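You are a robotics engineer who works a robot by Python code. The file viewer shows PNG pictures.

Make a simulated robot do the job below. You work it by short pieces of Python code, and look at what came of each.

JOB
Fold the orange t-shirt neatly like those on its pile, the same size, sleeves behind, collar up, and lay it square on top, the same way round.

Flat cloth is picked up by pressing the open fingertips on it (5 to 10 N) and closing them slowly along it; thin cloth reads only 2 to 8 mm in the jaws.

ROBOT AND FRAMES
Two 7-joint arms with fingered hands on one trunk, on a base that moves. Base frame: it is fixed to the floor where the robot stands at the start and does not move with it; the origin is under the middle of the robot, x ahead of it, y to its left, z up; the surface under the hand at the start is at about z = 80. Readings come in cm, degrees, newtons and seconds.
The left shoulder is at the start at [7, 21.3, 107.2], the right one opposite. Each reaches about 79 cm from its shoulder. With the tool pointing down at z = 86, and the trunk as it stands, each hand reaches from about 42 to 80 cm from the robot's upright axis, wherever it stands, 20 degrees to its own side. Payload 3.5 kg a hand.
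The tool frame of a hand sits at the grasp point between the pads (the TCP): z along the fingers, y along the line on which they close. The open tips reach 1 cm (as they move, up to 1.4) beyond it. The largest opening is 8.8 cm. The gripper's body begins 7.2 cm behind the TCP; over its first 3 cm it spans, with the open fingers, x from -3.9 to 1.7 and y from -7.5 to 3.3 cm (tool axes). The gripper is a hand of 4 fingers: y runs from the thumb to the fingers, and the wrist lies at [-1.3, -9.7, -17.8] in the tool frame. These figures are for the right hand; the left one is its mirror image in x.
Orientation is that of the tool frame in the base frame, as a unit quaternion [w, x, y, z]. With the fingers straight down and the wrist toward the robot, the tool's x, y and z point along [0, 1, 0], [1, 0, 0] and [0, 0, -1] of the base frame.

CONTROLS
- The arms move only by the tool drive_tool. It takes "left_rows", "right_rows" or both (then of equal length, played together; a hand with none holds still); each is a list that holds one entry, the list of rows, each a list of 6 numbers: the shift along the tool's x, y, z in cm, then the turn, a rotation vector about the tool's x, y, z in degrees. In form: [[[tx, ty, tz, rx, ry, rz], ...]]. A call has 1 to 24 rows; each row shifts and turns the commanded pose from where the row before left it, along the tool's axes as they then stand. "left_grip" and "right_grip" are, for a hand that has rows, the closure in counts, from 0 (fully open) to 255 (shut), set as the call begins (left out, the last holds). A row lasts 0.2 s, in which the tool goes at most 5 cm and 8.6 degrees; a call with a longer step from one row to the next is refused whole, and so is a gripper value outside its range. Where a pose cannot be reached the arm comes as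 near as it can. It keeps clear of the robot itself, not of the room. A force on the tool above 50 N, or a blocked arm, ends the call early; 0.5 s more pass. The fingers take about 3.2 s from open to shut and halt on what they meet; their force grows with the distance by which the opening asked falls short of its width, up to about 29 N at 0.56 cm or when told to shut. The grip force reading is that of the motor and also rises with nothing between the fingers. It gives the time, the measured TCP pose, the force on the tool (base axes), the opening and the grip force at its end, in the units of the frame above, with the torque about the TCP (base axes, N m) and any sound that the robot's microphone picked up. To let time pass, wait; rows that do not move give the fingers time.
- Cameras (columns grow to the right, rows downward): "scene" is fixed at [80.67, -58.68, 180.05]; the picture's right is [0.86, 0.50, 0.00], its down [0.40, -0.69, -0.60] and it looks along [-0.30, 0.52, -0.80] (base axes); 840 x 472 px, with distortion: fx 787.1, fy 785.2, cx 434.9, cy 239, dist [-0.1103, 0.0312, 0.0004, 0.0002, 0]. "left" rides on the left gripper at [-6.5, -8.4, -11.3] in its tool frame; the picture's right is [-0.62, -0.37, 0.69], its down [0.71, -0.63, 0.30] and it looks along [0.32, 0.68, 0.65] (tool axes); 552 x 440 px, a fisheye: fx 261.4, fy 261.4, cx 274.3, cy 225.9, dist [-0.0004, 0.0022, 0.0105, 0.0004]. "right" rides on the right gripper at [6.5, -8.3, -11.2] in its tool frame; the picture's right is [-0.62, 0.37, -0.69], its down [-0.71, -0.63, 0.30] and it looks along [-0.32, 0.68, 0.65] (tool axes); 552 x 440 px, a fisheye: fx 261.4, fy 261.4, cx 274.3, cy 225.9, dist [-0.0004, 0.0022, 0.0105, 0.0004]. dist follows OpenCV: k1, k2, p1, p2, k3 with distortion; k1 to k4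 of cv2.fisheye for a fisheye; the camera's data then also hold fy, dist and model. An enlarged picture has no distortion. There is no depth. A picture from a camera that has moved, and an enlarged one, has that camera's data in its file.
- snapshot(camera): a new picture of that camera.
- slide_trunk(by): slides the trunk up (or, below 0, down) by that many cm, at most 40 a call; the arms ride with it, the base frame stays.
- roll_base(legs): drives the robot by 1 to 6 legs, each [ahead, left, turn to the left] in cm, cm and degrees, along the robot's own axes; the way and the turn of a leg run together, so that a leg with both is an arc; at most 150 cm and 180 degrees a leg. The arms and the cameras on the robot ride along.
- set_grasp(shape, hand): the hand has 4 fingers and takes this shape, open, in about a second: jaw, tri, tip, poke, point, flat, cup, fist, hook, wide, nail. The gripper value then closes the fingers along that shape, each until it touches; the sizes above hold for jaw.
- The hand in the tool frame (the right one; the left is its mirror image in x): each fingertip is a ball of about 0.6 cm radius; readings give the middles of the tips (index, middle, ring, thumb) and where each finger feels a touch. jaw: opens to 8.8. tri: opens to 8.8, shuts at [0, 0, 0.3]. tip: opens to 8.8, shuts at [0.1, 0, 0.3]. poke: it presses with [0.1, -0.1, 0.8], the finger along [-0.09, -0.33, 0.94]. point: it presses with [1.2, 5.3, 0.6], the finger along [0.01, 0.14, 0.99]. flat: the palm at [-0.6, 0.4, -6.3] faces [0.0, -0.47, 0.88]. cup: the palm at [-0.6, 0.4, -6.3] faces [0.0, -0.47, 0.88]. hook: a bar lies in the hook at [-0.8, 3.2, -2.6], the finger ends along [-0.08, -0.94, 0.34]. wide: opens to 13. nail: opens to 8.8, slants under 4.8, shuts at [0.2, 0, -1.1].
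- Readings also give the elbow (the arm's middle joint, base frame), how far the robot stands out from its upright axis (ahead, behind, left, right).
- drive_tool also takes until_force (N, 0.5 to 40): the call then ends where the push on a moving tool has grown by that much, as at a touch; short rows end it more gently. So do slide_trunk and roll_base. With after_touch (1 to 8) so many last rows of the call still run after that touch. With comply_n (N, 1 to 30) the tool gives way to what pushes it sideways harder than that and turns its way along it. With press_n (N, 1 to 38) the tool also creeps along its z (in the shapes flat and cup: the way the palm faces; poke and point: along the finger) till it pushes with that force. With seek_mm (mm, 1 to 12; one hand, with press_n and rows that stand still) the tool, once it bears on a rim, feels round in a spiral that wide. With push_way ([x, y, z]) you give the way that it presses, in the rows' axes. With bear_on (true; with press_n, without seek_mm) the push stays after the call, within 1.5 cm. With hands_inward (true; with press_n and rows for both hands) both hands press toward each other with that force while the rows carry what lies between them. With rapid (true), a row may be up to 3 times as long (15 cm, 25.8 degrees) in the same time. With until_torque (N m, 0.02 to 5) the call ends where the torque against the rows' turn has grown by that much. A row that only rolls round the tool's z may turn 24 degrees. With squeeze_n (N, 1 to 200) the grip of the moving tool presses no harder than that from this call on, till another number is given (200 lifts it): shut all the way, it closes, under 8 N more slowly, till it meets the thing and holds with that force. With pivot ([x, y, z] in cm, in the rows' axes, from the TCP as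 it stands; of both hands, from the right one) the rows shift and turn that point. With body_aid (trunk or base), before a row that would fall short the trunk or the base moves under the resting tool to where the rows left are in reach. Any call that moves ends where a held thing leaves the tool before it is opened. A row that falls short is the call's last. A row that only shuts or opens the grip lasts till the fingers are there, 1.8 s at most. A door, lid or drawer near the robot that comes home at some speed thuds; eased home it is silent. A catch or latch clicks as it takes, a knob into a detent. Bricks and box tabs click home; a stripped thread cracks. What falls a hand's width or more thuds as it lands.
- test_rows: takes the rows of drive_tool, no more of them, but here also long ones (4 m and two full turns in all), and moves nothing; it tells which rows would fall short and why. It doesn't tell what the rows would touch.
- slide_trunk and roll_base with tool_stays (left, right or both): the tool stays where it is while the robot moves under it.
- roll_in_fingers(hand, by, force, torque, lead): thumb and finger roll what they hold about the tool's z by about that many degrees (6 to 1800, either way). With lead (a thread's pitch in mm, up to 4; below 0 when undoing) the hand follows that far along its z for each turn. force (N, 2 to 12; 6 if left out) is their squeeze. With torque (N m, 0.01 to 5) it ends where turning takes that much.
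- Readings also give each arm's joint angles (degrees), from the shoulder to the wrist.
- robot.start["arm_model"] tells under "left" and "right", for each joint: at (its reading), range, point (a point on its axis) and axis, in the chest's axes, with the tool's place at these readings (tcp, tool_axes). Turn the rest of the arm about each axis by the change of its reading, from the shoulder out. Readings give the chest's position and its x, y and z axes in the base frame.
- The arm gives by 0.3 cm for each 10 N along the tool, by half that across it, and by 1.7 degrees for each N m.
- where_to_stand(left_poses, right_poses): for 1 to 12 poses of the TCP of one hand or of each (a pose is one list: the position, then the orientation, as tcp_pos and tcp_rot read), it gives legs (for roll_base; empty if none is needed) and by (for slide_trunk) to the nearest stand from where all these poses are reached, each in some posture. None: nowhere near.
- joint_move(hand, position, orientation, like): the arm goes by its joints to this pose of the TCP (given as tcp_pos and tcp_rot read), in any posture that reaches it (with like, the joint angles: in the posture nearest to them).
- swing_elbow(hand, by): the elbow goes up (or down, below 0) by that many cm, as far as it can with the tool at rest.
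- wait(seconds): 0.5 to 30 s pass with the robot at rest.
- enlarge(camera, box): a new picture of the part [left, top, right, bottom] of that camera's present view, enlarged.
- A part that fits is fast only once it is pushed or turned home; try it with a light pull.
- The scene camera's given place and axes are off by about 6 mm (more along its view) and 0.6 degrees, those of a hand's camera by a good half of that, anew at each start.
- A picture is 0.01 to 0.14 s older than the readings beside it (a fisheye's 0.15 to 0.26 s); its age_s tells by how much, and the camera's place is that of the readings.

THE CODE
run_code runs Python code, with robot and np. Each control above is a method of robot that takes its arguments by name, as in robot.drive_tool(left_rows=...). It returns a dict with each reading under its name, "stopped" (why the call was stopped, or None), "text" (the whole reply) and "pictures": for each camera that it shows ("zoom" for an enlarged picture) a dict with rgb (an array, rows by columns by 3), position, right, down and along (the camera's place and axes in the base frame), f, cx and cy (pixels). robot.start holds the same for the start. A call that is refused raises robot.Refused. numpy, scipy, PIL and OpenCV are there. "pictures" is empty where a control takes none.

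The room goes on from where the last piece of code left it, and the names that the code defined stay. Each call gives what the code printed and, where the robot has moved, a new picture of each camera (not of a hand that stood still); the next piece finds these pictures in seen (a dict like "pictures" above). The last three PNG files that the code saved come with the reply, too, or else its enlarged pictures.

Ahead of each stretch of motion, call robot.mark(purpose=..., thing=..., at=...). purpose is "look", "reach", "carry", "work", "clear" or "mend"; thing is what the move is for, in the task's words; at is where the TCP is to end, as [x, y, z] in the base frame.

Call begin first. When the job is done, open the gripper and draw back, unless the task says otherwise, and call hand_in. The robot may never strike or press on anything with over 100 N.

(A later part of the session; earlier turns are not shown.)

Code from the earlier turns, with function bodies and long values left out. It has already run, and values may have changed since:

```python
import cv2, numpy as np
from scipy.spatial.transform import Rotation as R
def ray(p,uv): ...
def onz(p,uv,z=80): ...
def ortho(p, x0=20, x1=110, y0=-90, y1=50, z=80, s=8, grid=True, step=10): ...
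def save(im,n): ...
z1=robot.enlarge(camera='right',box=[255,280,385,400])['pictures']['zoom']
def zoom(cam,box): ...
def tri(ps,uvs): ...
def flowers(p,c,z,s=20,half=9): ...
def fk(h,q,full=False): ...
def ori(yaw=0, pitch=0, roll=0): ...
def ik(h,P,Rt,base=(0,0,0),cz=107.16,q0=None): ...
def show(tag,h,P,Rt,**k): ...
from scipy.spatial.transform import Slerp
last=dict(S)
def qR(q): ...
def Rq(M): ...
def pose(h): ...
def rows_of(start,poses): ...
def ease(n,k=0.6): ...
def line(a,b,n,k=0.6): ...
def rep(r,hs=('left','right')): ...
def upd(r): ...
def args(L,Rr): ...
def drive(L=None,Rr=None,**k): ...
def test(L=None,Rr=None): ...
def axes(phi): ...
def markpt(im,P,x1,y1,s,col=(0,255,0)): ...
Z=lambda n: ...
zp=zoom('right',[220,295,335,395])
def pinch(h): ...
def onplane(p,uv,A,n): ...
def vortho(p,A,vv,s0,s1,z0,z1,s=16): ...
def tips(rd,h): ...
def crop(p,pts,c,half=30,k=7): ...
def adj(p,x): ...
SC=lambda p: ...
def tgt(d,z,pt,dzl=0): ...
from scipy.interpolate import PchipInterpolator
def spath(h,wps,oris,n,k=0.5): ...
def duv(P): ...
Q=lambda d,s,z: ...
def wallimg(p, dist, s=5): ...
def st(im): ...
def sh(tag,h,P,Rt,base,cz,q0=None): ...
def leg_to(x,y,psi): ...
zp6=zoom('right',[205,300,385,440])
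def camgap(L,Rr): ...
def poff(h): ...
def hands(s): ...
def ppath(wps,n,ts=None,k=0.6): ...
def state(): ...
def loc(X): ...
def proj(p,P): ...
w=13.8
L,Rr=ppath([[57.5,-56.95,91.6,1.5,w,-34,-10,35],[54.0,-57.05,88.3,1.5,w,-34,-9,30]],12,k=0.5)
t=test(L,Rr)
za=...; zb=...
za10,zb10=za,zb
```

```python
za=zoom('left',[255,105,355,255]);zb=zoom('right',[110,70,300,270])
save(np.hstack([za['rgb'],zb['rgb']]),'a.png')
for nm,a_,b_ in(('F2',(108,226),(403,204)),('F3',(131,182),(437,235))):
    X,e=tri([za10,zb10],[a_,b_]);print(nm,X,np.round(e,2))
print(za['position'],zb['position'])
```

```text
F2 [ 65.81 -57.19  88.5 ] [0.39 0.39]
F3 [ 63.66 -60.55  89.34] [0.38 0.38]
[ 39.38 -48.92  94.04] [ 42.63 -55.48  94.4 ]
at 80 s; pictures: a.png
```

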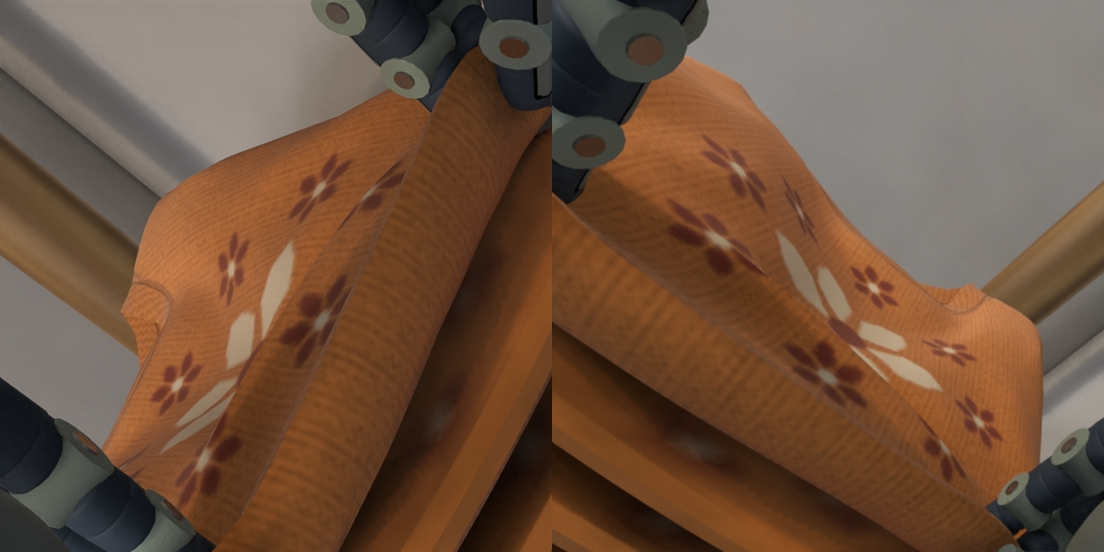

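```python
for nm,a_,b_ in(('collar tip R',(133,283),(418,286)),('F2',(178,384),(322,287)),('F3',(231,270),(396,351)),('F4',(320,188),(426,420)),('F6',(322,320),(274,375)),('F7',(207,458),(165,240))):
    X,e=tri([za,zb],[a_,b_]);print(nm,X,np.round(e,2))
for nm,uv in (('R shoulder',(487,325)),('R edge',(490,400)),('L hump',(190,85)),('valley',(380,290))):
    print(nm,[onz(zb,[uv],z)[0] for z in (88,89,90,91)])
```

```text
collar tip R [ 69.18 -60.22  91.03] [0.48 0.48]
F2 [ 66.01 -57.2   88.36] [0.36 0.36]
F3 [ 64.16 -60.66  89.29] [0.4 0.4]
F4 [ 59.99 -62.17  89.35] [0.31 0.31]
F6 [ 55.82 -57.15  88.64] [0.28 0.28]
F7 [ 56.95 -53.47  88.82] [0.28 0.28]
R shoulder [array([110.92, -77.36,  88.  ]), array([100.25, -73.94,  89.  ]), array([ 89.58, -70.52,  90.  ]), array([ 78.91, -67.1 ,  91.  ])]
R edge [array([ 77.44, -70.98,  88.  ]), array([ 72.  , -68.56,  89.  ]), array([ 66.56, -66.14,  90.  ]), array([ 61.12, -63.72,  91.  ])]
L hump [array([ 73.73, -47.83,  88.  ]), array([ 68.87, -49.03,  89.  ]), array([ 64.01, -50.22,  90.  ]), array([ 59.15, -51.42,  91.  ])]
valley [array([ 74.6 , -60.16,  88.  ]), array([ 69.61, -59.43,  89.  ]), array([ 64.61, -58.7 ,  90.  ]), array([ 59.61, -57.97,  91.  ])]
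at 80 s; pictures: none, as the robot has not moved
```

```python
L,Rr=ppath([[53.3,-56.6,88.55,1.5,13.7,-34,-9,30]],4)
r=drive(L,Rr)
robot.mark(purpose='clear',thing='folded orange t-shirt',at=[52.,-46.,100.])
pl,pr=pose('left'),pose('right')
L=line(pl,(pl[0]+[-0.2,0,0.7],pl[1]),6);Rr=line(pr,(pr[0]+[-0.2,0,0.7],pr[1]),6)
r=drive(L,Rr,left_grip=175,right_grip=175)
```

```text
t 81.1 stopped None base [-1.2, -33.24, -7.9] chest [-0.52, -33.16, 112.34]
left [53.17, -49.91, 88.93] F [0.7, -0.7, 1.5] open 0.0 gf 13.8 q [111.6, -2.4, 45.9, 100.3, 21.8, 50.5, -21.9]
right [53.85, -63.13, 89.13] F [0.9, -1.1, -0.8] open 0.0 gf 14.3 q [126.7, -6.6, -11.0, 116.0, -11.5, 55.7, 1.3]
t 83.4 stopped None base [-1.2, -33.24, -7.9] chest [-0.55, -33.16, 112.32]
left [52.95, -49.83, 89.64] F [0.0, 0.3, 0.1] open 2.79 gf 0.0 q [112.5, -1.9, 46.9, 101.2, 23.2, 50.2, -21.2]
right [53.61, -63.14, 89.76] F [0.5, -1.1, -1.0] open 2.97 gf 0.1 q [128.0, -6.8, -11.4, 116.9, -12.3, 55.3, 1.0]
at 83 s; pictures: scene, right, left
```

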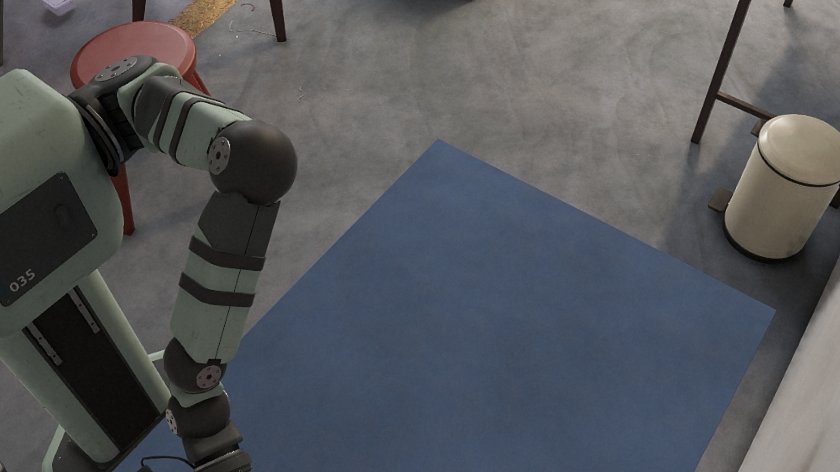

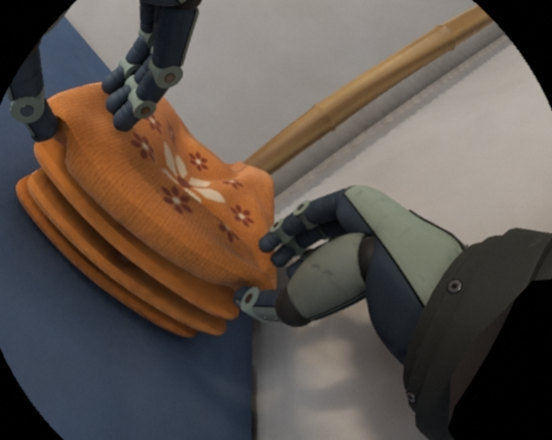

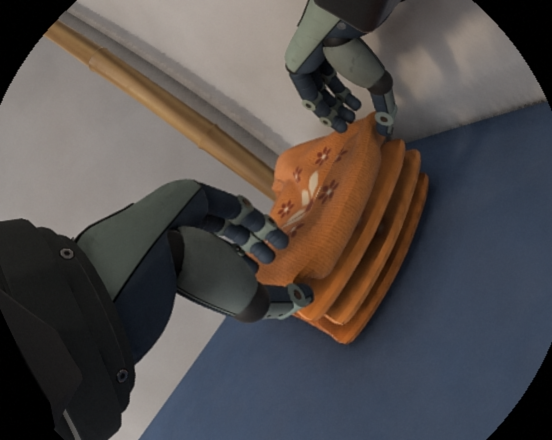

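```python
def tpath(h,wps,oriEnd,n,k=0.5,t0=0.15):
    P,M=pose(h);W=np.array([P]+[np.array(x,float) for x in wps]);s=np.r_[0,np.cumsum(np.linalg.norm(np.diff(W,axis=0),axis=1))];s/=s[-1]
    f=PchipInterpolator(s,W);sl=Slerp([0,1],R.from_matrix([M,oriEnd]))
    return [(f(min(t,1)),sl(float(np.clip((t-t0)/(1-t0),0,1))).as_matrix()) for t in ease(n,k)]
pl,pr=pose('left'),pose('right')
L=tpath('left',[pl[0]+[-1.8,0.8,1.5],pl[0]+[-1.5,2.5,7],[58,-42,104]],ori(-35,3),14)
Rr=tpath('right',[pr[0]+[-2,0.2,1.5],pr[0]+[-2.3,0.8,7],[53,-60,104]],ori(-10,3),14)
print(camgap(L,Rr));t=test(L,Rr)
if 'every row is in reach' in t['text'] and camgap(L,Rr).min()>5.8:
    r=drive(L,Rr,left_grip=110,right_grip=110);print(r['stands out'],r['left_elbow'],r['right_elbow'])
```

```text
[ 7.59  7.84  7.98  8.18  8.39  8.62  8.85  9.03  9.17  9.31  9.46  9.64  9.83 10.  ]
every row is in reach
left fingertips at the last pose, as now bent (base frame): [[59.4, -43.7, 103.8], [60.3, -42.5, 103.8], [61.1, -41.4, 104.1], [56.4, -41.0, 103.6]]
right fingertips at the last pose, as now bent (base frame): [[55.0, -59.9, 103.8], [54.8, -61.2, 103.8], [54.5, -62.7, 104.0], [50.9, -59.6, 103.7]]
t 87.4 stopped None base [-1.2, -33.24, -7.9] chest [-0.55, -33.15, 112.24]
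left [58.17, -42.15, 104.0] F [-0.3, 0.1, 0.1] open 4.89 gf 0.1 q [130.5, 8.4, 54.1, 81.7, 38.4, -12.6, -33.9]
right [52.94, -59.98, 104.04] F [-0.1, -0.4, -0.2] open 4.77 gf 0.0 q [155.7, -10.2, -7.8, 105.9, -10.1, -9.5, 9.1]
[66.0, 26.0, 30.0, 28.0] [32.61, -14.17, 130.1] [18.18, -52.29, 137.6]
at 87 s; pictures: scene, right, left
```

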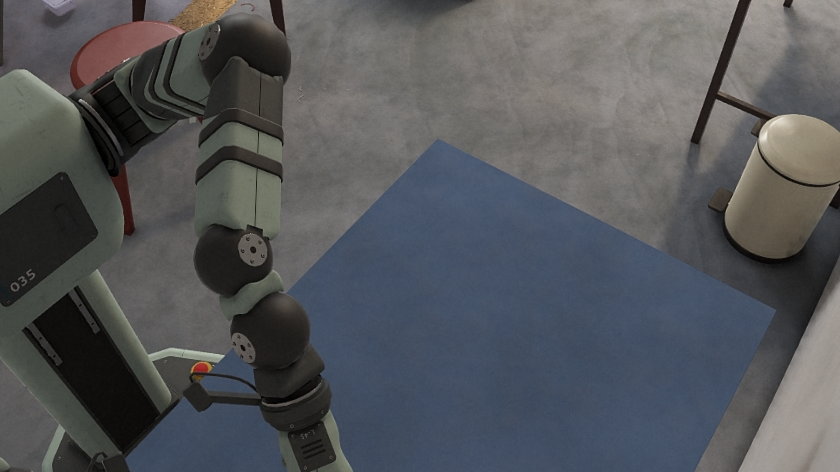

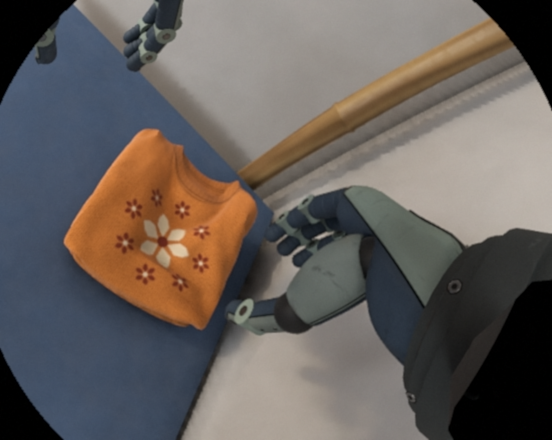

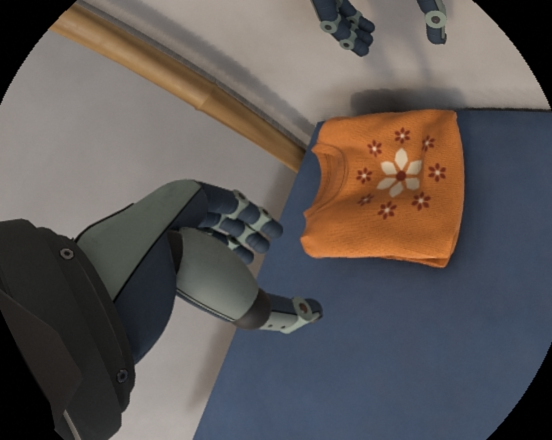

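```python
P11=dict(seen)
za=zoom('left',[290,95,480,280]);zb=zoom('right',[55,115,270,340])
save(np.hstack([za['rgb'],zb['rgb']]),'a.png')
save(np.hstack([ortho(za,46,80,-73,-42,88.5,20,step=5),ortho(zb,46,80,-73,-42,88.5,20,step=5)]),'b.png')
print(za['position'],zb['position'])
```

```text
[ 47.11 -42.28 114.73] [ 45.19 -52.04 114.65]
at 87 s; pictures: a.png, b.png
```

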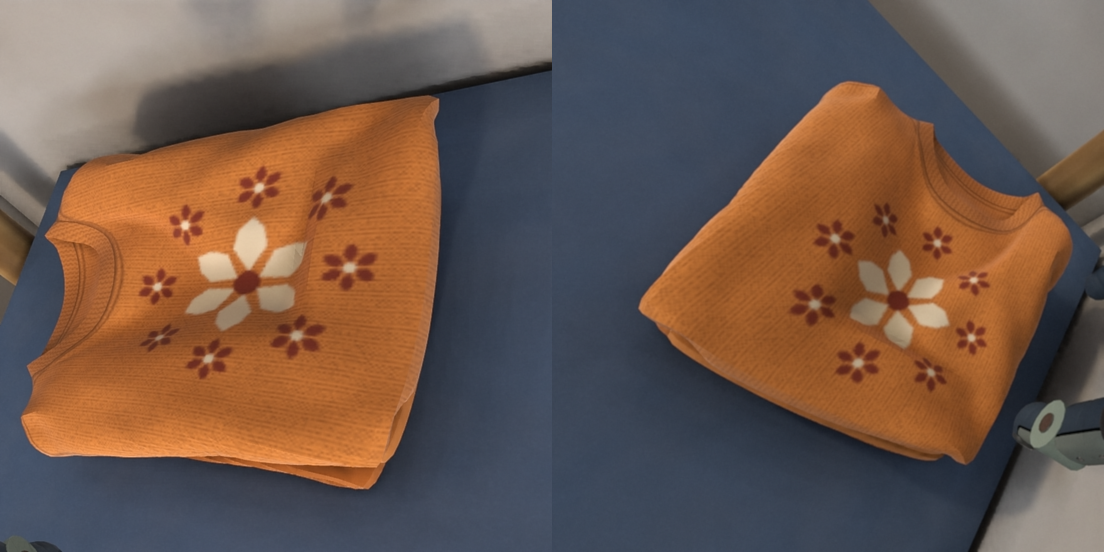

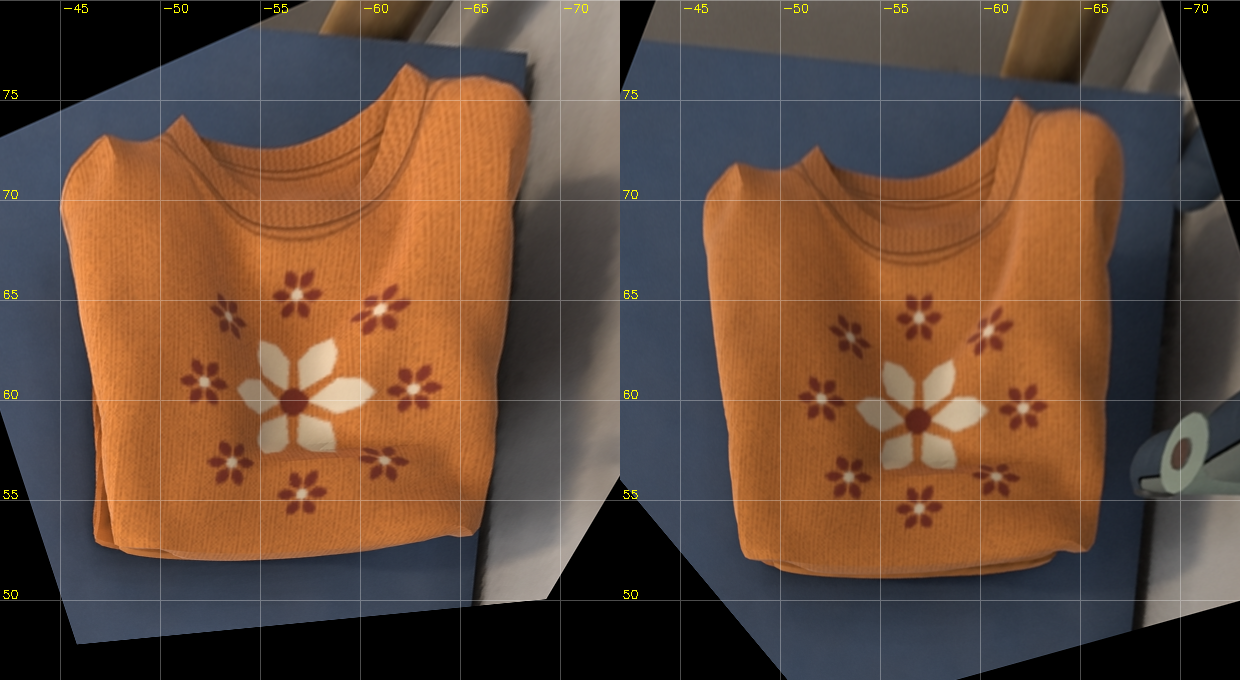

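```python
def heightmap(pa,pb,x0=48,x1=78,y0=-71,y1=-43,s=20,zs=np.arange(85,94.01,0.15),dx=(0,0),sig=14):
    best=None;sc_=[]
    def hp(im):
        g=im.astype(np.float32)[...,:2].mean(-1);g=cv2.GaussianBlur(g,(0,0),1.2);m=cv2.GaussianBlur(g,(0,0),9);return (g-m)/(m+20)
    for z in zs:
        A=hp(ortho(pa,x0+dx[0],x1+dx[0],y0+dx[1],y1+dx[1],z,s,False));B=hp(ortho(pb,x0,x1,y0,y1,z,s,False));n0=min(A.shape[0],B.shape[0]);n1=min(A.shape[1],B.shape[1]);A=A[:n0,:n1];B=B[:n0,:n1]
        G=lambda I:cv2.GaussianBlur(I,(0,0),sig);sc_.append(G(A*B)/np.sqrt(G(A*A)*G(B*B)+1e-12))
    sc_=np.array(sc_);return zs[sc_.argmax(0)],sc_.max(0)
A=[(247,283),(349,267),(297,335),(208,358),(159,337),(157,286),(186,224),(259,187),(328,197),(46,237),(27,367),(24,416),(433,98),(391,450)]
B=[(897,300),(858,362),(815,303),(835,238),(885,219),(937,242),(973,280),(971,337),(931,373),(1039,193),(932,123),(878,87),(962,462),(640,305)]
N='centre F6 F7 F8 F1 F2 F3 F4 F5 collarR collarL shoulderL nearR nearL'.split()
for nm,a_,b_ in zip(N,A,B):
    X,e=tri([za,zb],[a_,(b_[0]-552,b_[1])]);print(nm,X,np.round(e,2))
H,Cf=heightmap(za,zb,dx=(0.75,0.1))
base_=ortho(zb,48,78,-71,-43,88.5,20,step=5)[:H.shape[0],:H.shape[1]]
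col=cv2.applyColorMap(((H-85)/9*255).astype(np.uint8),cv2.COLORMAP_JET)[...,::-1].copy();col[Cf<0.35]=0
for r_ in range(30,H.shape[0],40):
    for c_ in range(20,H.shape[1],50):
        if Cf[r_,c_]>0.35: cv2.putText(col,'%.1f'%(H[r_,c_]-80),(c_-15,r_+4),0,.4,(255,255,255),1)
save(np.hstack([base_,col]),'h.png')
```

```text
centre [ 59.99 -57.14  87.32] [0.39 0.39]
F6 [ 54.98 -57.03  88.43] [0.33 0.33]
F7 [ 56.48 -53.47  88.59] [0.3 0.3]
F8 [ 60.48 -52.12  88.52] [0.37 0.37]
F1 [ 64.07 -53.57  87.9 ] [0.41 0.41]
F2 [ 65.3  -57.16  87.66] [0.44 0.44]
F3 [ 63.4  -60.28  89.28] [0.45 0.45]
F4 [ 59.77 -62.05  89.07] [0.42 0.42]
F5 [ 56.4  -60.87  88.79] [0.36 0.36]
collarR [ 76.63 -62.33  87.78] [0.46 0.46]
collarL [ 76.36 -51.8   85.66] [0.49 0.49]
shoulderL [ 73.72 -47.52  87.13] [0.4 0.4]
nearR [ 52.75 -64.84  89.29] [0.49 0.49]
nearL [ 52.18 -48.33  89.21] [0.09 0.09]
at 87 s; pictures: h.png
```

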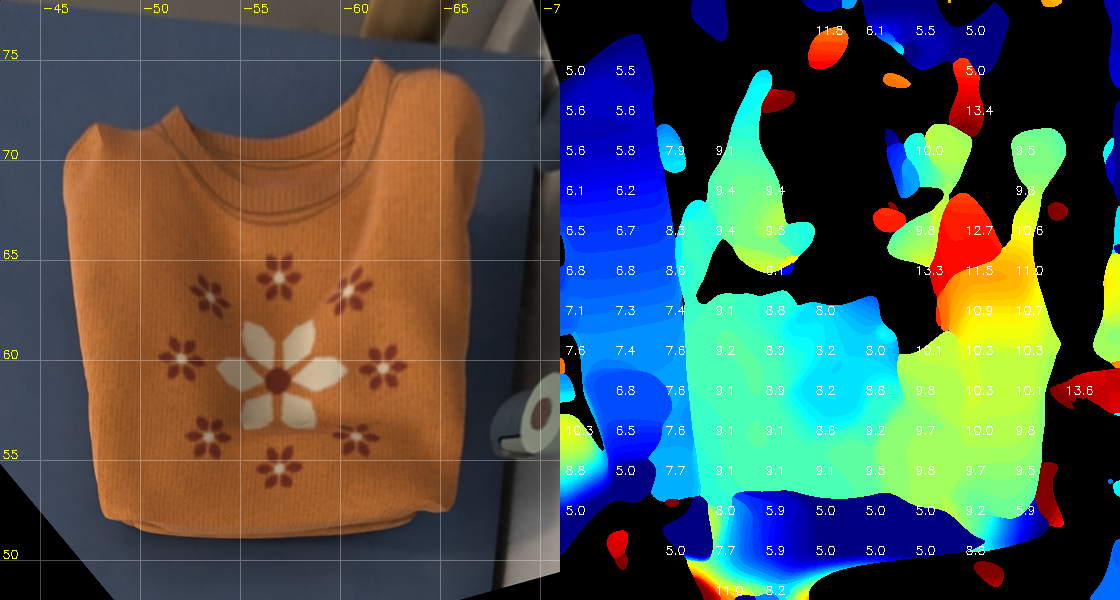

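```python
robot.mark(purpose='work',thing='folded orange t-shirt: pat the shoulders flat',at=[63.,-62.,85.])
r=upd(robot.set_grasp(shape='flat',hand='right'))
r=upd(robot.set_grasp(shape='flat',hand='left'));print(r['text'])
```

```text
time: 89.2
left_tcp_pos: [58.16, -42.17, 103.94]
left_tcp_rot: [0.021, 0.888, 0.459, 0.012]
left_wrist_force: [-0.1, 0.3, 0.2]
left_moment: [-0.02, -0.01, 0.0]
left_opening: 0.0
left_gripper_force: 0.1
left_shape: flat
left_fingertips: [[-0.94, 7.9, -1.78], [0.92, 8.67, -1.42], [2.63, 7.52, -1.36], [-3.96, 4.41, -3.93]]
left_joint angles: [130.4, 8.4, 54.0, 81.8, 38.4, -12.5, -33.9]
left_elbow: [32.61, -14.17, 130.1]
right_tcp_pos: [52.94, -59.97, 104.05]
right_tcp_rot: [0.022, 0.766, 0.642, 0.017]
right_wrist_force: [-0.1, -0.3, -0.2]
right_moment: [0.04, -0.03, 0.03]
right_opening: 8.07
right_gripper_force: 0.1
right_shape: flat
right_fingertips: [[0.99, 8.12, -2.07], [-0.99, 8.93, -1.71], [-2.71, 8.26, -2.02], [3.46, 4.75, -3.99]]
right_joint angles: [155.7, -10.2, -7.8, 105.9, -10.1, -9.5, 9.1]
right_elbow: [18.18, -52.29, 137.6]
trunk travel left (down, up): [-68.6, 15.4]
robot x, y, heading: [-1.2, -33.24, -7.9]
stands out: [69.0, 26.0, 30.0, 28.0]
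chest position: [-0.55, -33.14, 112.24]
chest axes: [[0.9903, -0.1392, -0.0035], [0.1392, 0.9903, 0.0002], [0.0034, -0.0007, 1.0]]
at 89 s; pictures: scene, right, left
```

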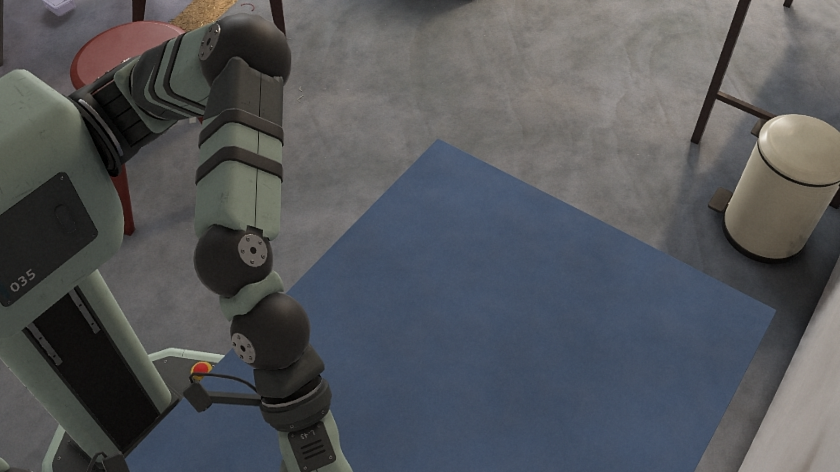

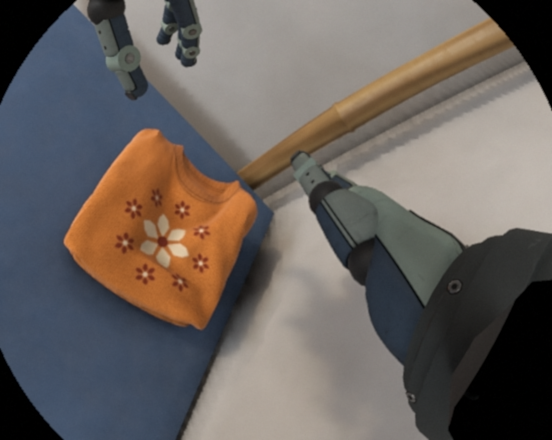

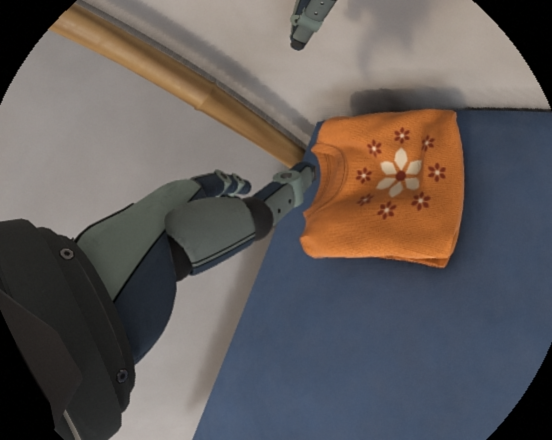

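```python
def flatpose(h,tip,yaw,pt=13):
    M=ori(yaw,pt);o=np.array(last[h+'_fingertips'][1]);return np.array(tip,float)-M@o,M
def via(h,poses,n):
    P,M=pose(h);W=np.array([P]+[p[0] for p in poses]);s=np.r_[0,np.cumsum(np.linalg.norm(np.diff(W,axis=0),axis=1))];s/=s[-1]
    f=PchipInterpolator(s,W);sl=Slerp(s,R.from_matrix([M]+[p[1] for p in poses]))
    return [(f(min(t,1)),sl(min(t,1)).as_matrix()) for t in ease(n,0.8)]
L=via('left',[flatpose('left',[70.8,-49.2,94],-35),flatpose('left',[70.8,-49.2,89.8],-35)],14)
Rr=via('right',[flatpose('right',[70.8,-63.6,95],-8),flatpose('right',[70.8,-63.6,89.8],-8)],14)
print(camgap(L,Rr));t=test(L,Rr)
PW=[0,-float(np.sin(np.radians(13))),float(np.cos(np.radians(13)))]
if 'every row is in reach' in t['text'] and camgap(L,Rr).min()>6:
    r=drive(L,Rr);print(r['stands out'],r['left_elbow'],r['right_elbow']);print(tips(last,'left'),tips(last,'right'))
```

```text
[9.74 9.59 9.42 9.27 9.16 9.12 9.13 9.18 9.24 9.31 9.3  9.31 9.31 9.31]
every row is in reach
left fingertips at the last pose, as now bent (base frame): [[68.9, -50.3, 90.0], [70.7, -49.2, 89.8], [70.8, -47.1, 89.5], [64.2, -50.5, 91.3]]
right fingertips at the last pose, as now bent (base frame): [[70.3, -61.5, 89.9], [70.8, -63.5, 89.8], [69.9, -65.1, 89.9], [67.0, -58.6, 91.1]]
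t 92.5 stopped None base [-1.2, -33.24, -7.9] chest [-0.46, -33.16, 112.35]
left [63.54, -45.35, 86.46] F [-0.1, 0.3, 0.5] open 0.0 gf 0.0 q [104.8, 3.2, 46.0, 71.4, 18.4, 10.8, -40.4]
right [62.71, -61.41, 86.15] F [0.0, -0.3, -0.4] open 8.07 gf 0.0 q [118.8, -7.2, -7.5, 84.9, -4.6, 16.2, 8.2]
[76.0, 26.0, 28.0, 27.0] [37.7, -17.4, 117.99] [30.29, -55.6, 123.99]
[[ 69.03 -50.41  90.07]
 [ 70.83 -49.41  90.08]
 [ 71.2  -47.5   90.17]
 [ 64.57 -50.25  91.38]] [[ 70.22 -61.47  90.  ]
 [ 70.81 -63.55  89.83]
 [ 69.85 -65.15  89.97]
 [ 66.88 -58.51  91.11]]
at 93 s; pictures: scene, right, left
```

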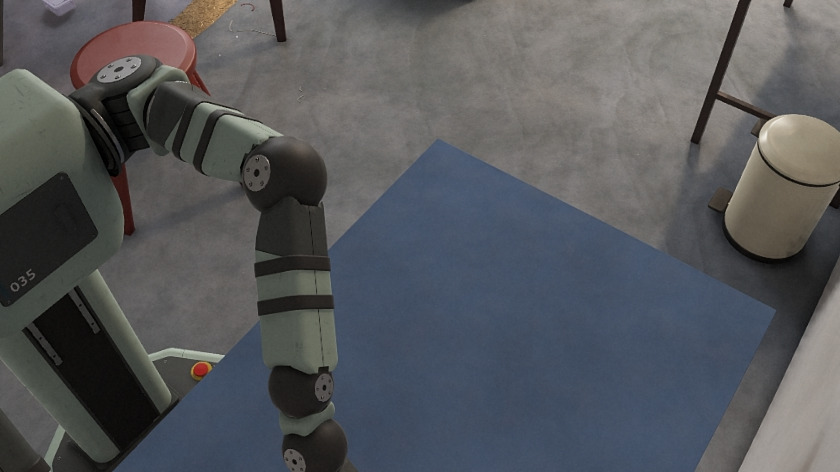

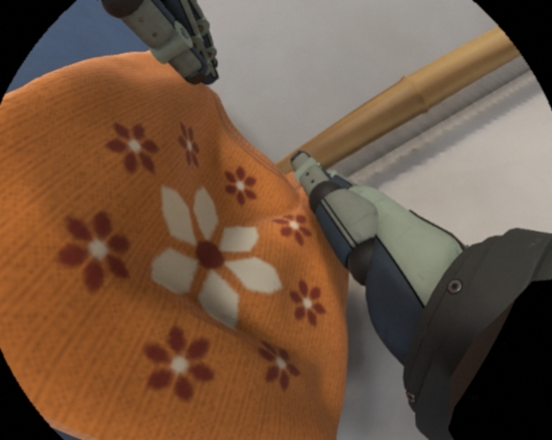

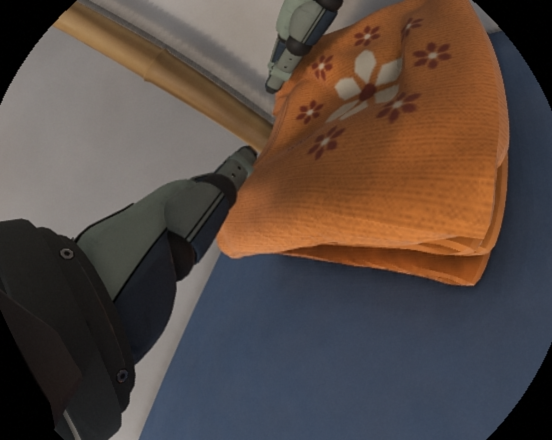

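```python
r=upd(robot.drive_tool(left_rows=Z(8),right_rows=Z(8),press_n=4,push_way=PW));rep(r)
print(tips(last,'left'),tips(last,'right'))
if r['stopped'] is None and tips(last,'right')[:3,2].min()>86 and tips(last,'left')[:3,2].min()>85.5:
    pl,pr=pose('left'),pose('right')
    L=line(pl,(pl[0]+[0,-1.2,0],pl[1]),6);Rr=line(pr,(pr[0]+[0,1.1,0],pr[1]),6)
    r=drive(L,Rr,press_n=4,push_way=PW);print(tips(last,'left'),tips(last,'right'))
```

```text
t 94.6 stopped None base [-1.2, -33.24, -7.9] chest [-0.48, -33.15, 112.36]
left [63.62, -45.32, 85.21] F [-0.2, 0.2, 0.4] open 0.0 gf 0.0 q [103.2, 2.8, 45.2, 70.3, 17.3, 11.3, -40.8]
right [62.75, -61.41, 84.78] F [0.4, -0.8, 0.8] open 8.07 gf 0.1 q [116.6, -7.1, -7.4, 83.7, -4.2, 17.4, 8.3]
[[ 69.   -50.32  88.79]
 [ 70.92 -49.37  88.82]
 [ 71.29 -47.45  88.92]
 [ 64.66 -50.22  90.13]] [[ 70.24 -61.43  88.7 ]
 [ 70.84 -63.55  88.48]
 [ 69.73 -65.14  88.68]
 [ 66.91 -58.51  89.75]]
t 96.3 stopped None base [-1.2, -33.24, -7.9] chest [-0.49, -33.15, 112.35]
left [63.58, -46.49, 84.5] F [0.1, 0.7, 1.1] open 0.0 gf 0.1 q [101.6, 0.6, 45.3, 67.4, 17.5, 11.1, -40.4]
right [62.72, -60.32, 84.27] F [0.8, -1.3, 0.7] open 8.07 gf 0.0 q [116.0, -8.2, -6.4, 83.7, -2.6, 17.9, 9.4]
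[[ 69.24 -51.58  88.55]
 [ 70.87 -50.52  88.13]
 [ 71.25 -48.61  88.22]
 [ 64.62 -51.38  89.43]] [[ 70.21 -60.35  88.19]
 [ 70.88 -62.39  87.97]
 [ 69.85 -64.16  88.16]
 [ 66.88 -57.43  89.25]]
at 97 s; pictures: scene, right, left
```

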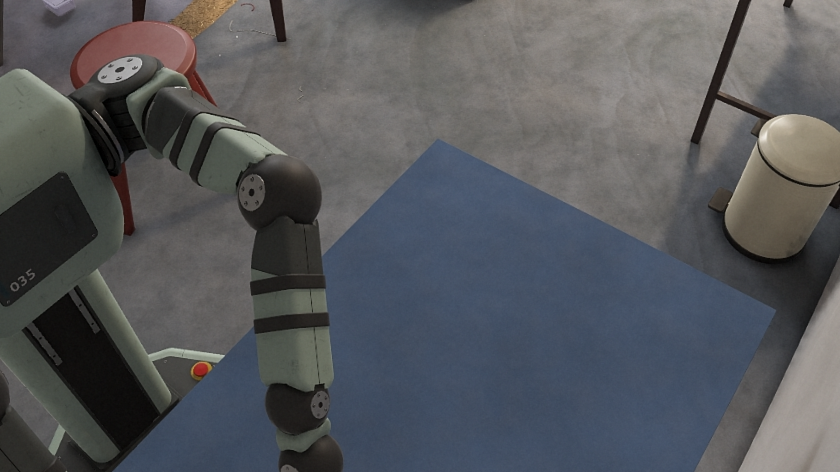

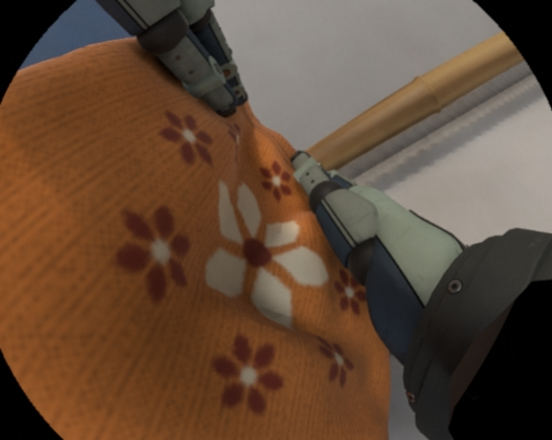

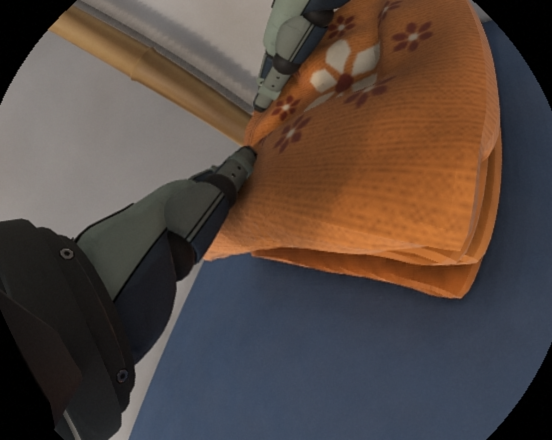

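```python
robot.mark(purpose='clear',thing='folded orange t-shirt',at=[53.,-60.,104.])
pl,pr=pose('left'),pose('right')
L=via('left',[(pl[0]+[0,0,5.5],pl[1]),(np.array([58.1,-42.15,104]),ori(-35,3))],14)
Rr=via('right',[(pr[0]+[0,0,6.5],pr[1]),(np.array([52.95,-60,104]),ori(-10,3))],14)
print(camgap(L,Rr));t=test(L,Rr)
if 'every row is in reach' in t['text'] and camgap(L,Rr).min()>6:
    r=drive(L,Rr)
    za11,zb11=za,zb
    za=zoom('left',[290,95,480,280]);zb=zoom('right',[55,115,270,340])
    save(np.hstack([za['rgb'],zb['rgb']]),'a.png')
    save(np.vstack([np.hstack([ortho(a_,48,78,-73,-42,88.5,18,step=5),ortho(b_,48,78,-73,-42,88.5,18,step=5)]) for a_,b_ in((za11,zb11),(za,zb))]),'b.png')
```

```text
[7.05 7.04 7.04 7.04 7.   7.02 7.15 7.39 7.77 8.25 8.77 9.26 9.65 9.88]
every row is in reach
left fingertips at the last pose, as now bent (base frame): [[64.0, -47.5, 106.5], [65.8, -46.4, 106.0], [66.2, -44.6, 106.4], [59.8, -47.5, 108.1]]
right fingertips at the last pose, as now bent (base frame): [[61.0, -60.4, 106.4], [61.5, -62.4, 106.0], [60.4, -64.1, 106.3], [58.1, -57.5, 108.2]]
t 100.8 stopped None base [-1.2, -33.24, -7.9] chest [-0.56, -33.11, 112.33]
left [58.16, -42.12, 103.92] F [-0.1, 0.1, 0.3] open 0.0 gf 0.1 q [130.5, 8.6, 53.9, 82.4, 38.2, -11.7, -33.2]
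right [53.0, -60.04, 103.95] F [0.3, -0.1, 0.1] open 8.07 gf 0.0 q [155.4, -8.6, -6.3, 105.6, -8.2, -9.8, 7.6]
at 101 s; pictures: scene, right, left, a.png, b.png
```

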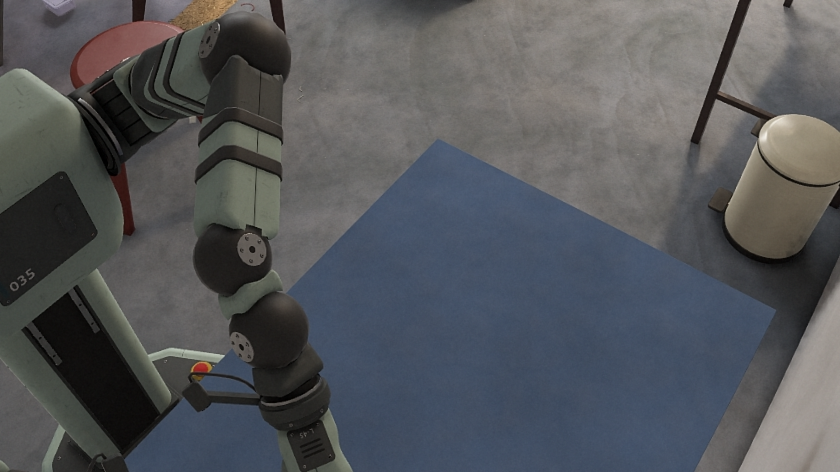

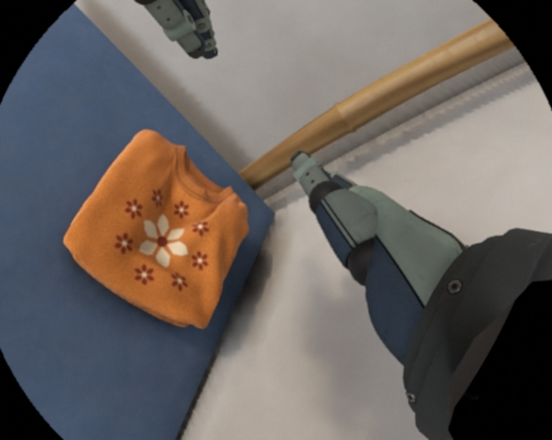

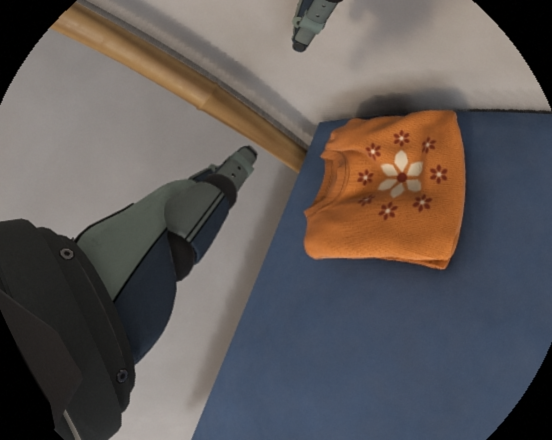

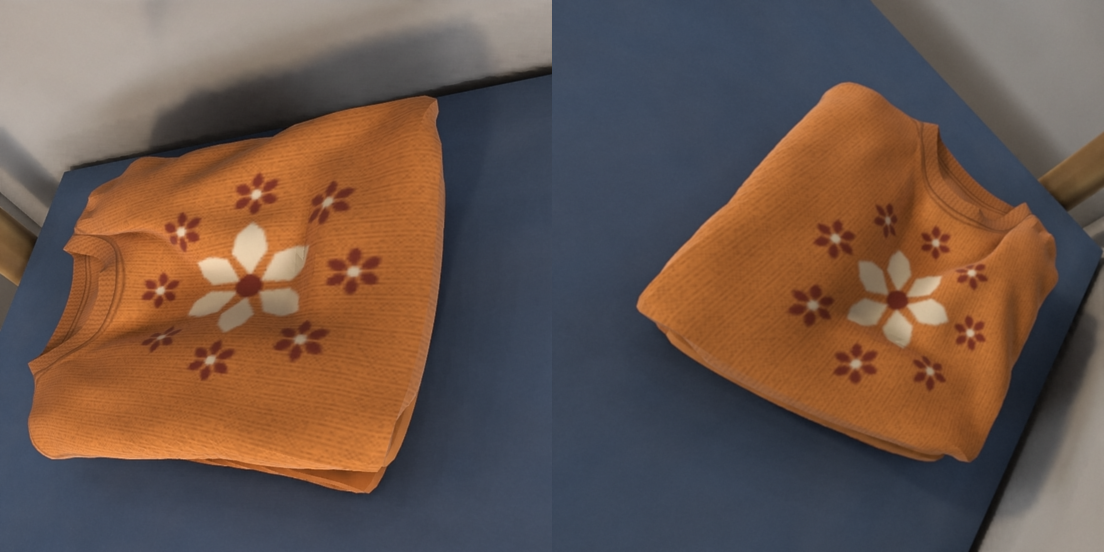

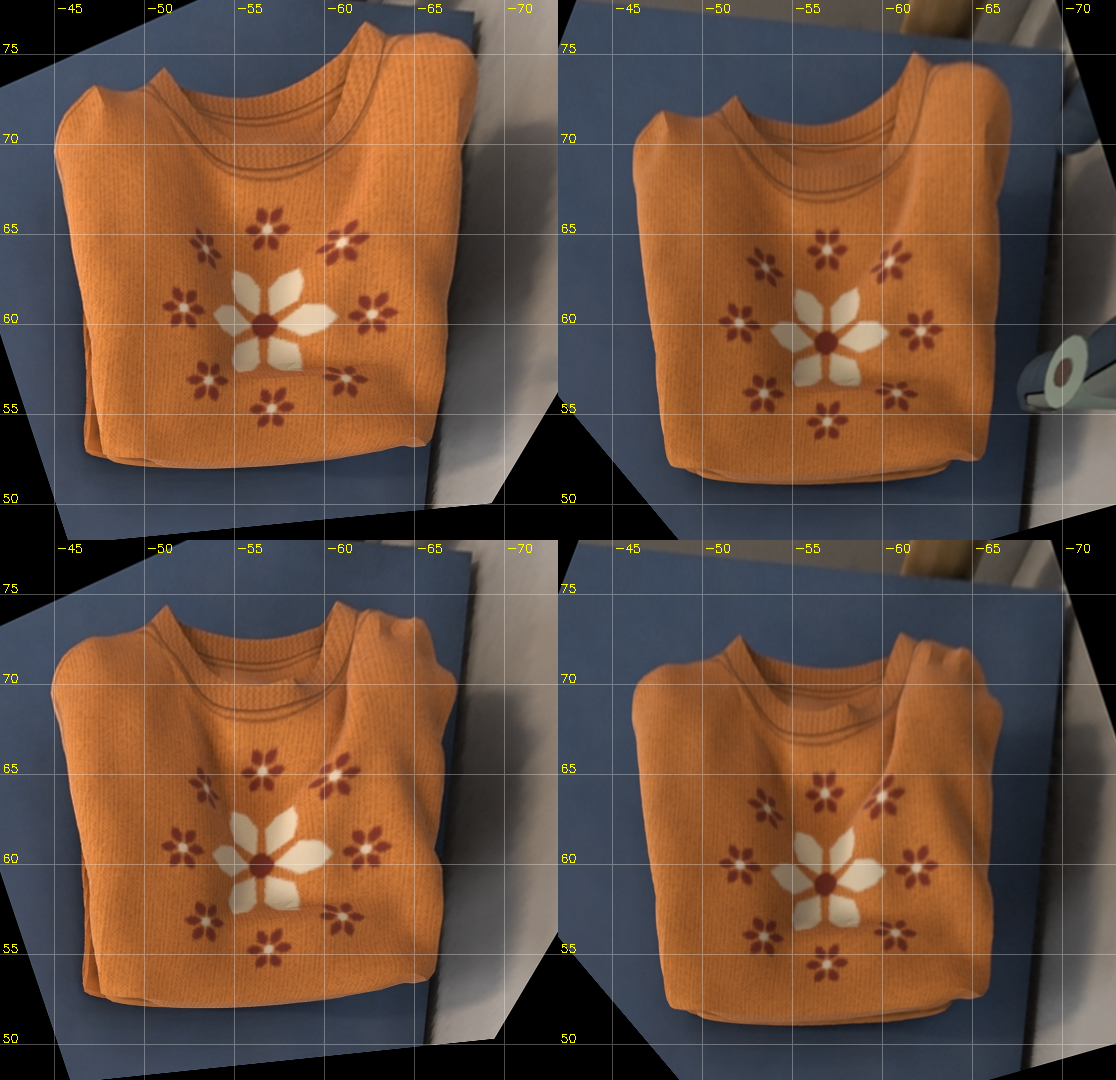

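```python
robot.mark(purpose='work',thing='folded orange t-shirt: square its left edge to the pile',at=[63.,-43.,85.])
def idxpose(h,tip,yaw,pt):
    M=ori(yaw,pt);o=np.array(last[h+'_fingertips'][0]);return np.array(tip,float)-M@o,M
print(last['left_fingertips'],last['right_fingertips'])
L=via('left',[idxpose('left',[68.8,-42.3,92],-35,20),idxpose('left',[68.8,-42.5,87.3],-35,20)],14)
Rr=via('right',[flatpose('right',[69.8,-64.4,93.5],-8),flatpose('right',[69.8,-64.4,88.0],-8)],14)
print(camgap(L,Rr));t=test(L,Rr)
if 'every row is in reach' in t['text'] and camgap(L,Rr).min()>6:
    r=drive(L,Rr);print(r['stands out'],r['right_elbow']);print(tips(last,'left'),tips(last,'right'))
    if not r['stopped']:
        pl,pr=pose('left'),pose('right')
        L=line(pl,(pl[0]+[0,-5.1,0],pl[1]),10);Rr=line(pr,(pr[0]+[0,0.7,-0.2],pr[1]),10)
        r=drive(L,Rr,until_force=5);print(tips(last,'left'),tips(last,'right'))
```

```text
[[-0.94, 8.09, -2.11], [0.91, 8.9, -1.61], [2.65, 8.14, -1.96], [-3.42, 4.66, -3.98]] [[1.03, 8.12, -2.12], [-0.89, 8.82, -1.63], [-2.75, 7.92, -1.5], [3.46, 4.75, -3.99]]
[10.42 11.15 12.17 13.39 14.68 15.92 17.   17.82 18.35 18.64 18.64 18.58 18.52 18.47]
every row is in reach
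left fingertips at the last pose, as now bent (base frame): [[68.6, -42.6, 87.3], [70.5, -41.5, 87.1], [70.8, -39.6, 87.3], [64.1, -42.4, 87.9]]
right fingertips at the last pose, as now bent (base frame): [[69.3, -62.4, 88.3], [69.9, -64.4, 88.0], [68.7, -66.1, 87.7], [66.0, -59.6, 89.4]]
t 104.2 stopped None base [-1.2, -33.24, -7.9] chest [-0.5, -33.1, 112.28]
left [63.48, -37.76, 82.51] F [-0.1, 0.1, 0.4] open 0.0 gf 0.1 q [100.9, 17.3, 40.7, 83.3, 1.4, 22.8, -52.5]
right [61.78, -62.32, 84.55] F [0.3, -0.3, 1.7] open 0.0 gf 0.0 q [117.4, -4.7, -6.6, 86.0, -4.7, 18.9, 5.7]
[75.0, 26.0, 36.0, 27.0] [30.5, -56.88, 123.32]
[[ 68.6  -42.46  87.25]
 [ 70.42 -41.47  87.06]
 [ 70.73 -39.57  87.12]
 [ 64.01 -42.28  87.85]] [[ 69.33 -62.37  88.57]
 [ 69.79 -64.38  88.13]
 [ 68.75 -66.03  87.92]
 [ 65.95 -59.45  89.53]]
t 107.1 stopped stopped in row 10 (left hand): the force on the tool changed by as much as was asked; the commanded pose now lies on the row's line, as far along as the tool got base [-1.2, -33.23, -7.9] chest [-0.49, -33.08, 112.28]
left [63.62, -42.1, 82.74] F [0.9, 2.0, 2.3] open 0.0 gf 0.1 q [99.2, 10.9, 43.4, 78.1, 5.4, 23.3, -48.4]
right [61.78, -61.72, 84.41] F [0.6, -0.8, 2.3] open 0.0 gf 0.0 q [117.3, -5.4, -6.0, 86.4, -3.6, 19.7, 6.4]
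[[ 68.73 -46.75  87.62]
 [ 70.55 -45.74  87.45]
 [ 70.88 -43.79  87.39]
 [ 64.18 -46.56  88.13]] [[ 69.2  -61.79  88.23]
 [ 69.9  -63.79  87.94]
 [ 68.58 -65.45  87.74]
 [ 65.92 -58.85  89.42]]
at 107 s; pictures: scene, right, left
```

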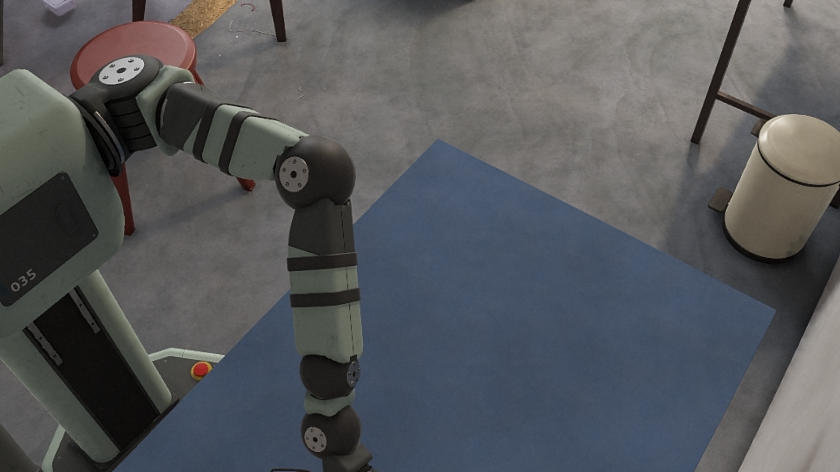

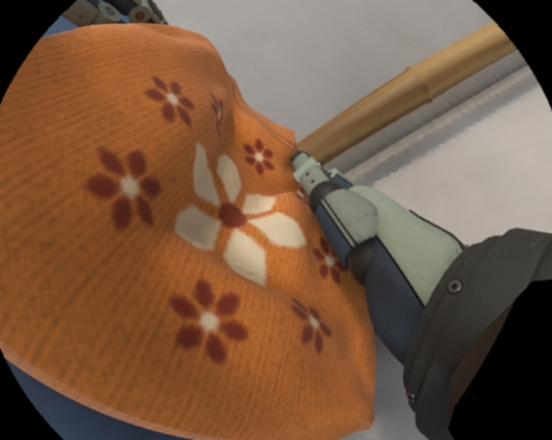

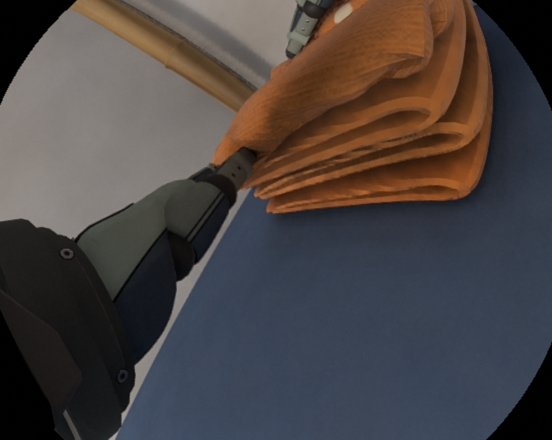

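```python
save(zoom('left',[195,0,500,230])['rgb'],'c.png')
robot.mark(purpose='clear',thing='folded orange t-shirt',at=[58.,-42.,104.])
pl,pr=pose('left'),pose('right')
L=via('left',[(pl[0]+[0,4,0.3],pl[1]),(pl[0]+[-0.5,5,6],pl[1]),(np.array([58.1,-42.15,104]),ori(-35,3))],16)
Rr=[pr]*4+via('right',[(pr[0]+[0,0,6.5],pr[1]),(np.array([52.95,-60,104]),ori(-10,3))],12)
print(camgap(L,Rr));t=test(L,Rr)
if 'every row is in reach' in t['text'] and camgap(L,Rr).min()>6:
    r=drive(L,Rr)
    za12,zb12=za,zb
    za=zoom('left',[290,95,480,280]);zb=zoom('right',[55,115,270,340])
    save(np.hstack([za['rgb'],zb['rgb']]),'a.png')
    save(np.vstack([np.hstack([ortho(a_,48,78,-73,-42,88.5,18,step=5),ortho(b_,48,78,-73,-42,88.5,18,step=5)]) for a_,b_ in((za12,zb12),(za,zb))]),'b.png')
```

```text
[14.23 15.38 16.7  17.5  17.9  18.17 18.15 17.83 17.29 16.36 15.11 13.7  12.32 11.17 10.34  9.88]
every row is in reach
left fingertips at the last pose, as now bent (base frame): [[64.0, -47.9, 106.3], [65.7, -46.8, 106.0], [66.2, -45.0, 106.2], [59.7, -47.9, 107.9]]
right fingertips at the last pose, as now bent (base frame): [[61.2, -60.5, 106.6], [61.7, -62.5, 106.0], [60.3, -64.1, 105.9], [58.2, -57.5, 108.1]]
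t 111.6 stopped None base [-1.2, -33.24, -7.9] chest [-0.55, -33.15, 112.33]
left [58.06, -42.45, 103.87] F [-0.1, 0.3, 0.3] open 8.07 gf 0.0 q [131.5, 6.8, 51.7, 81.7, 36.4, -13.4, -32.4]
right [53.09, -59.99, 103.98] F [0.0, -0.2, -0.1] open 8.07 gf 0.1 q [155.3, -7.5, -5.1, 105.1, -6.7, -10.6, 7.0]
at 112 s; pictures: scene, right, left, c.png, a.png, b.png
```

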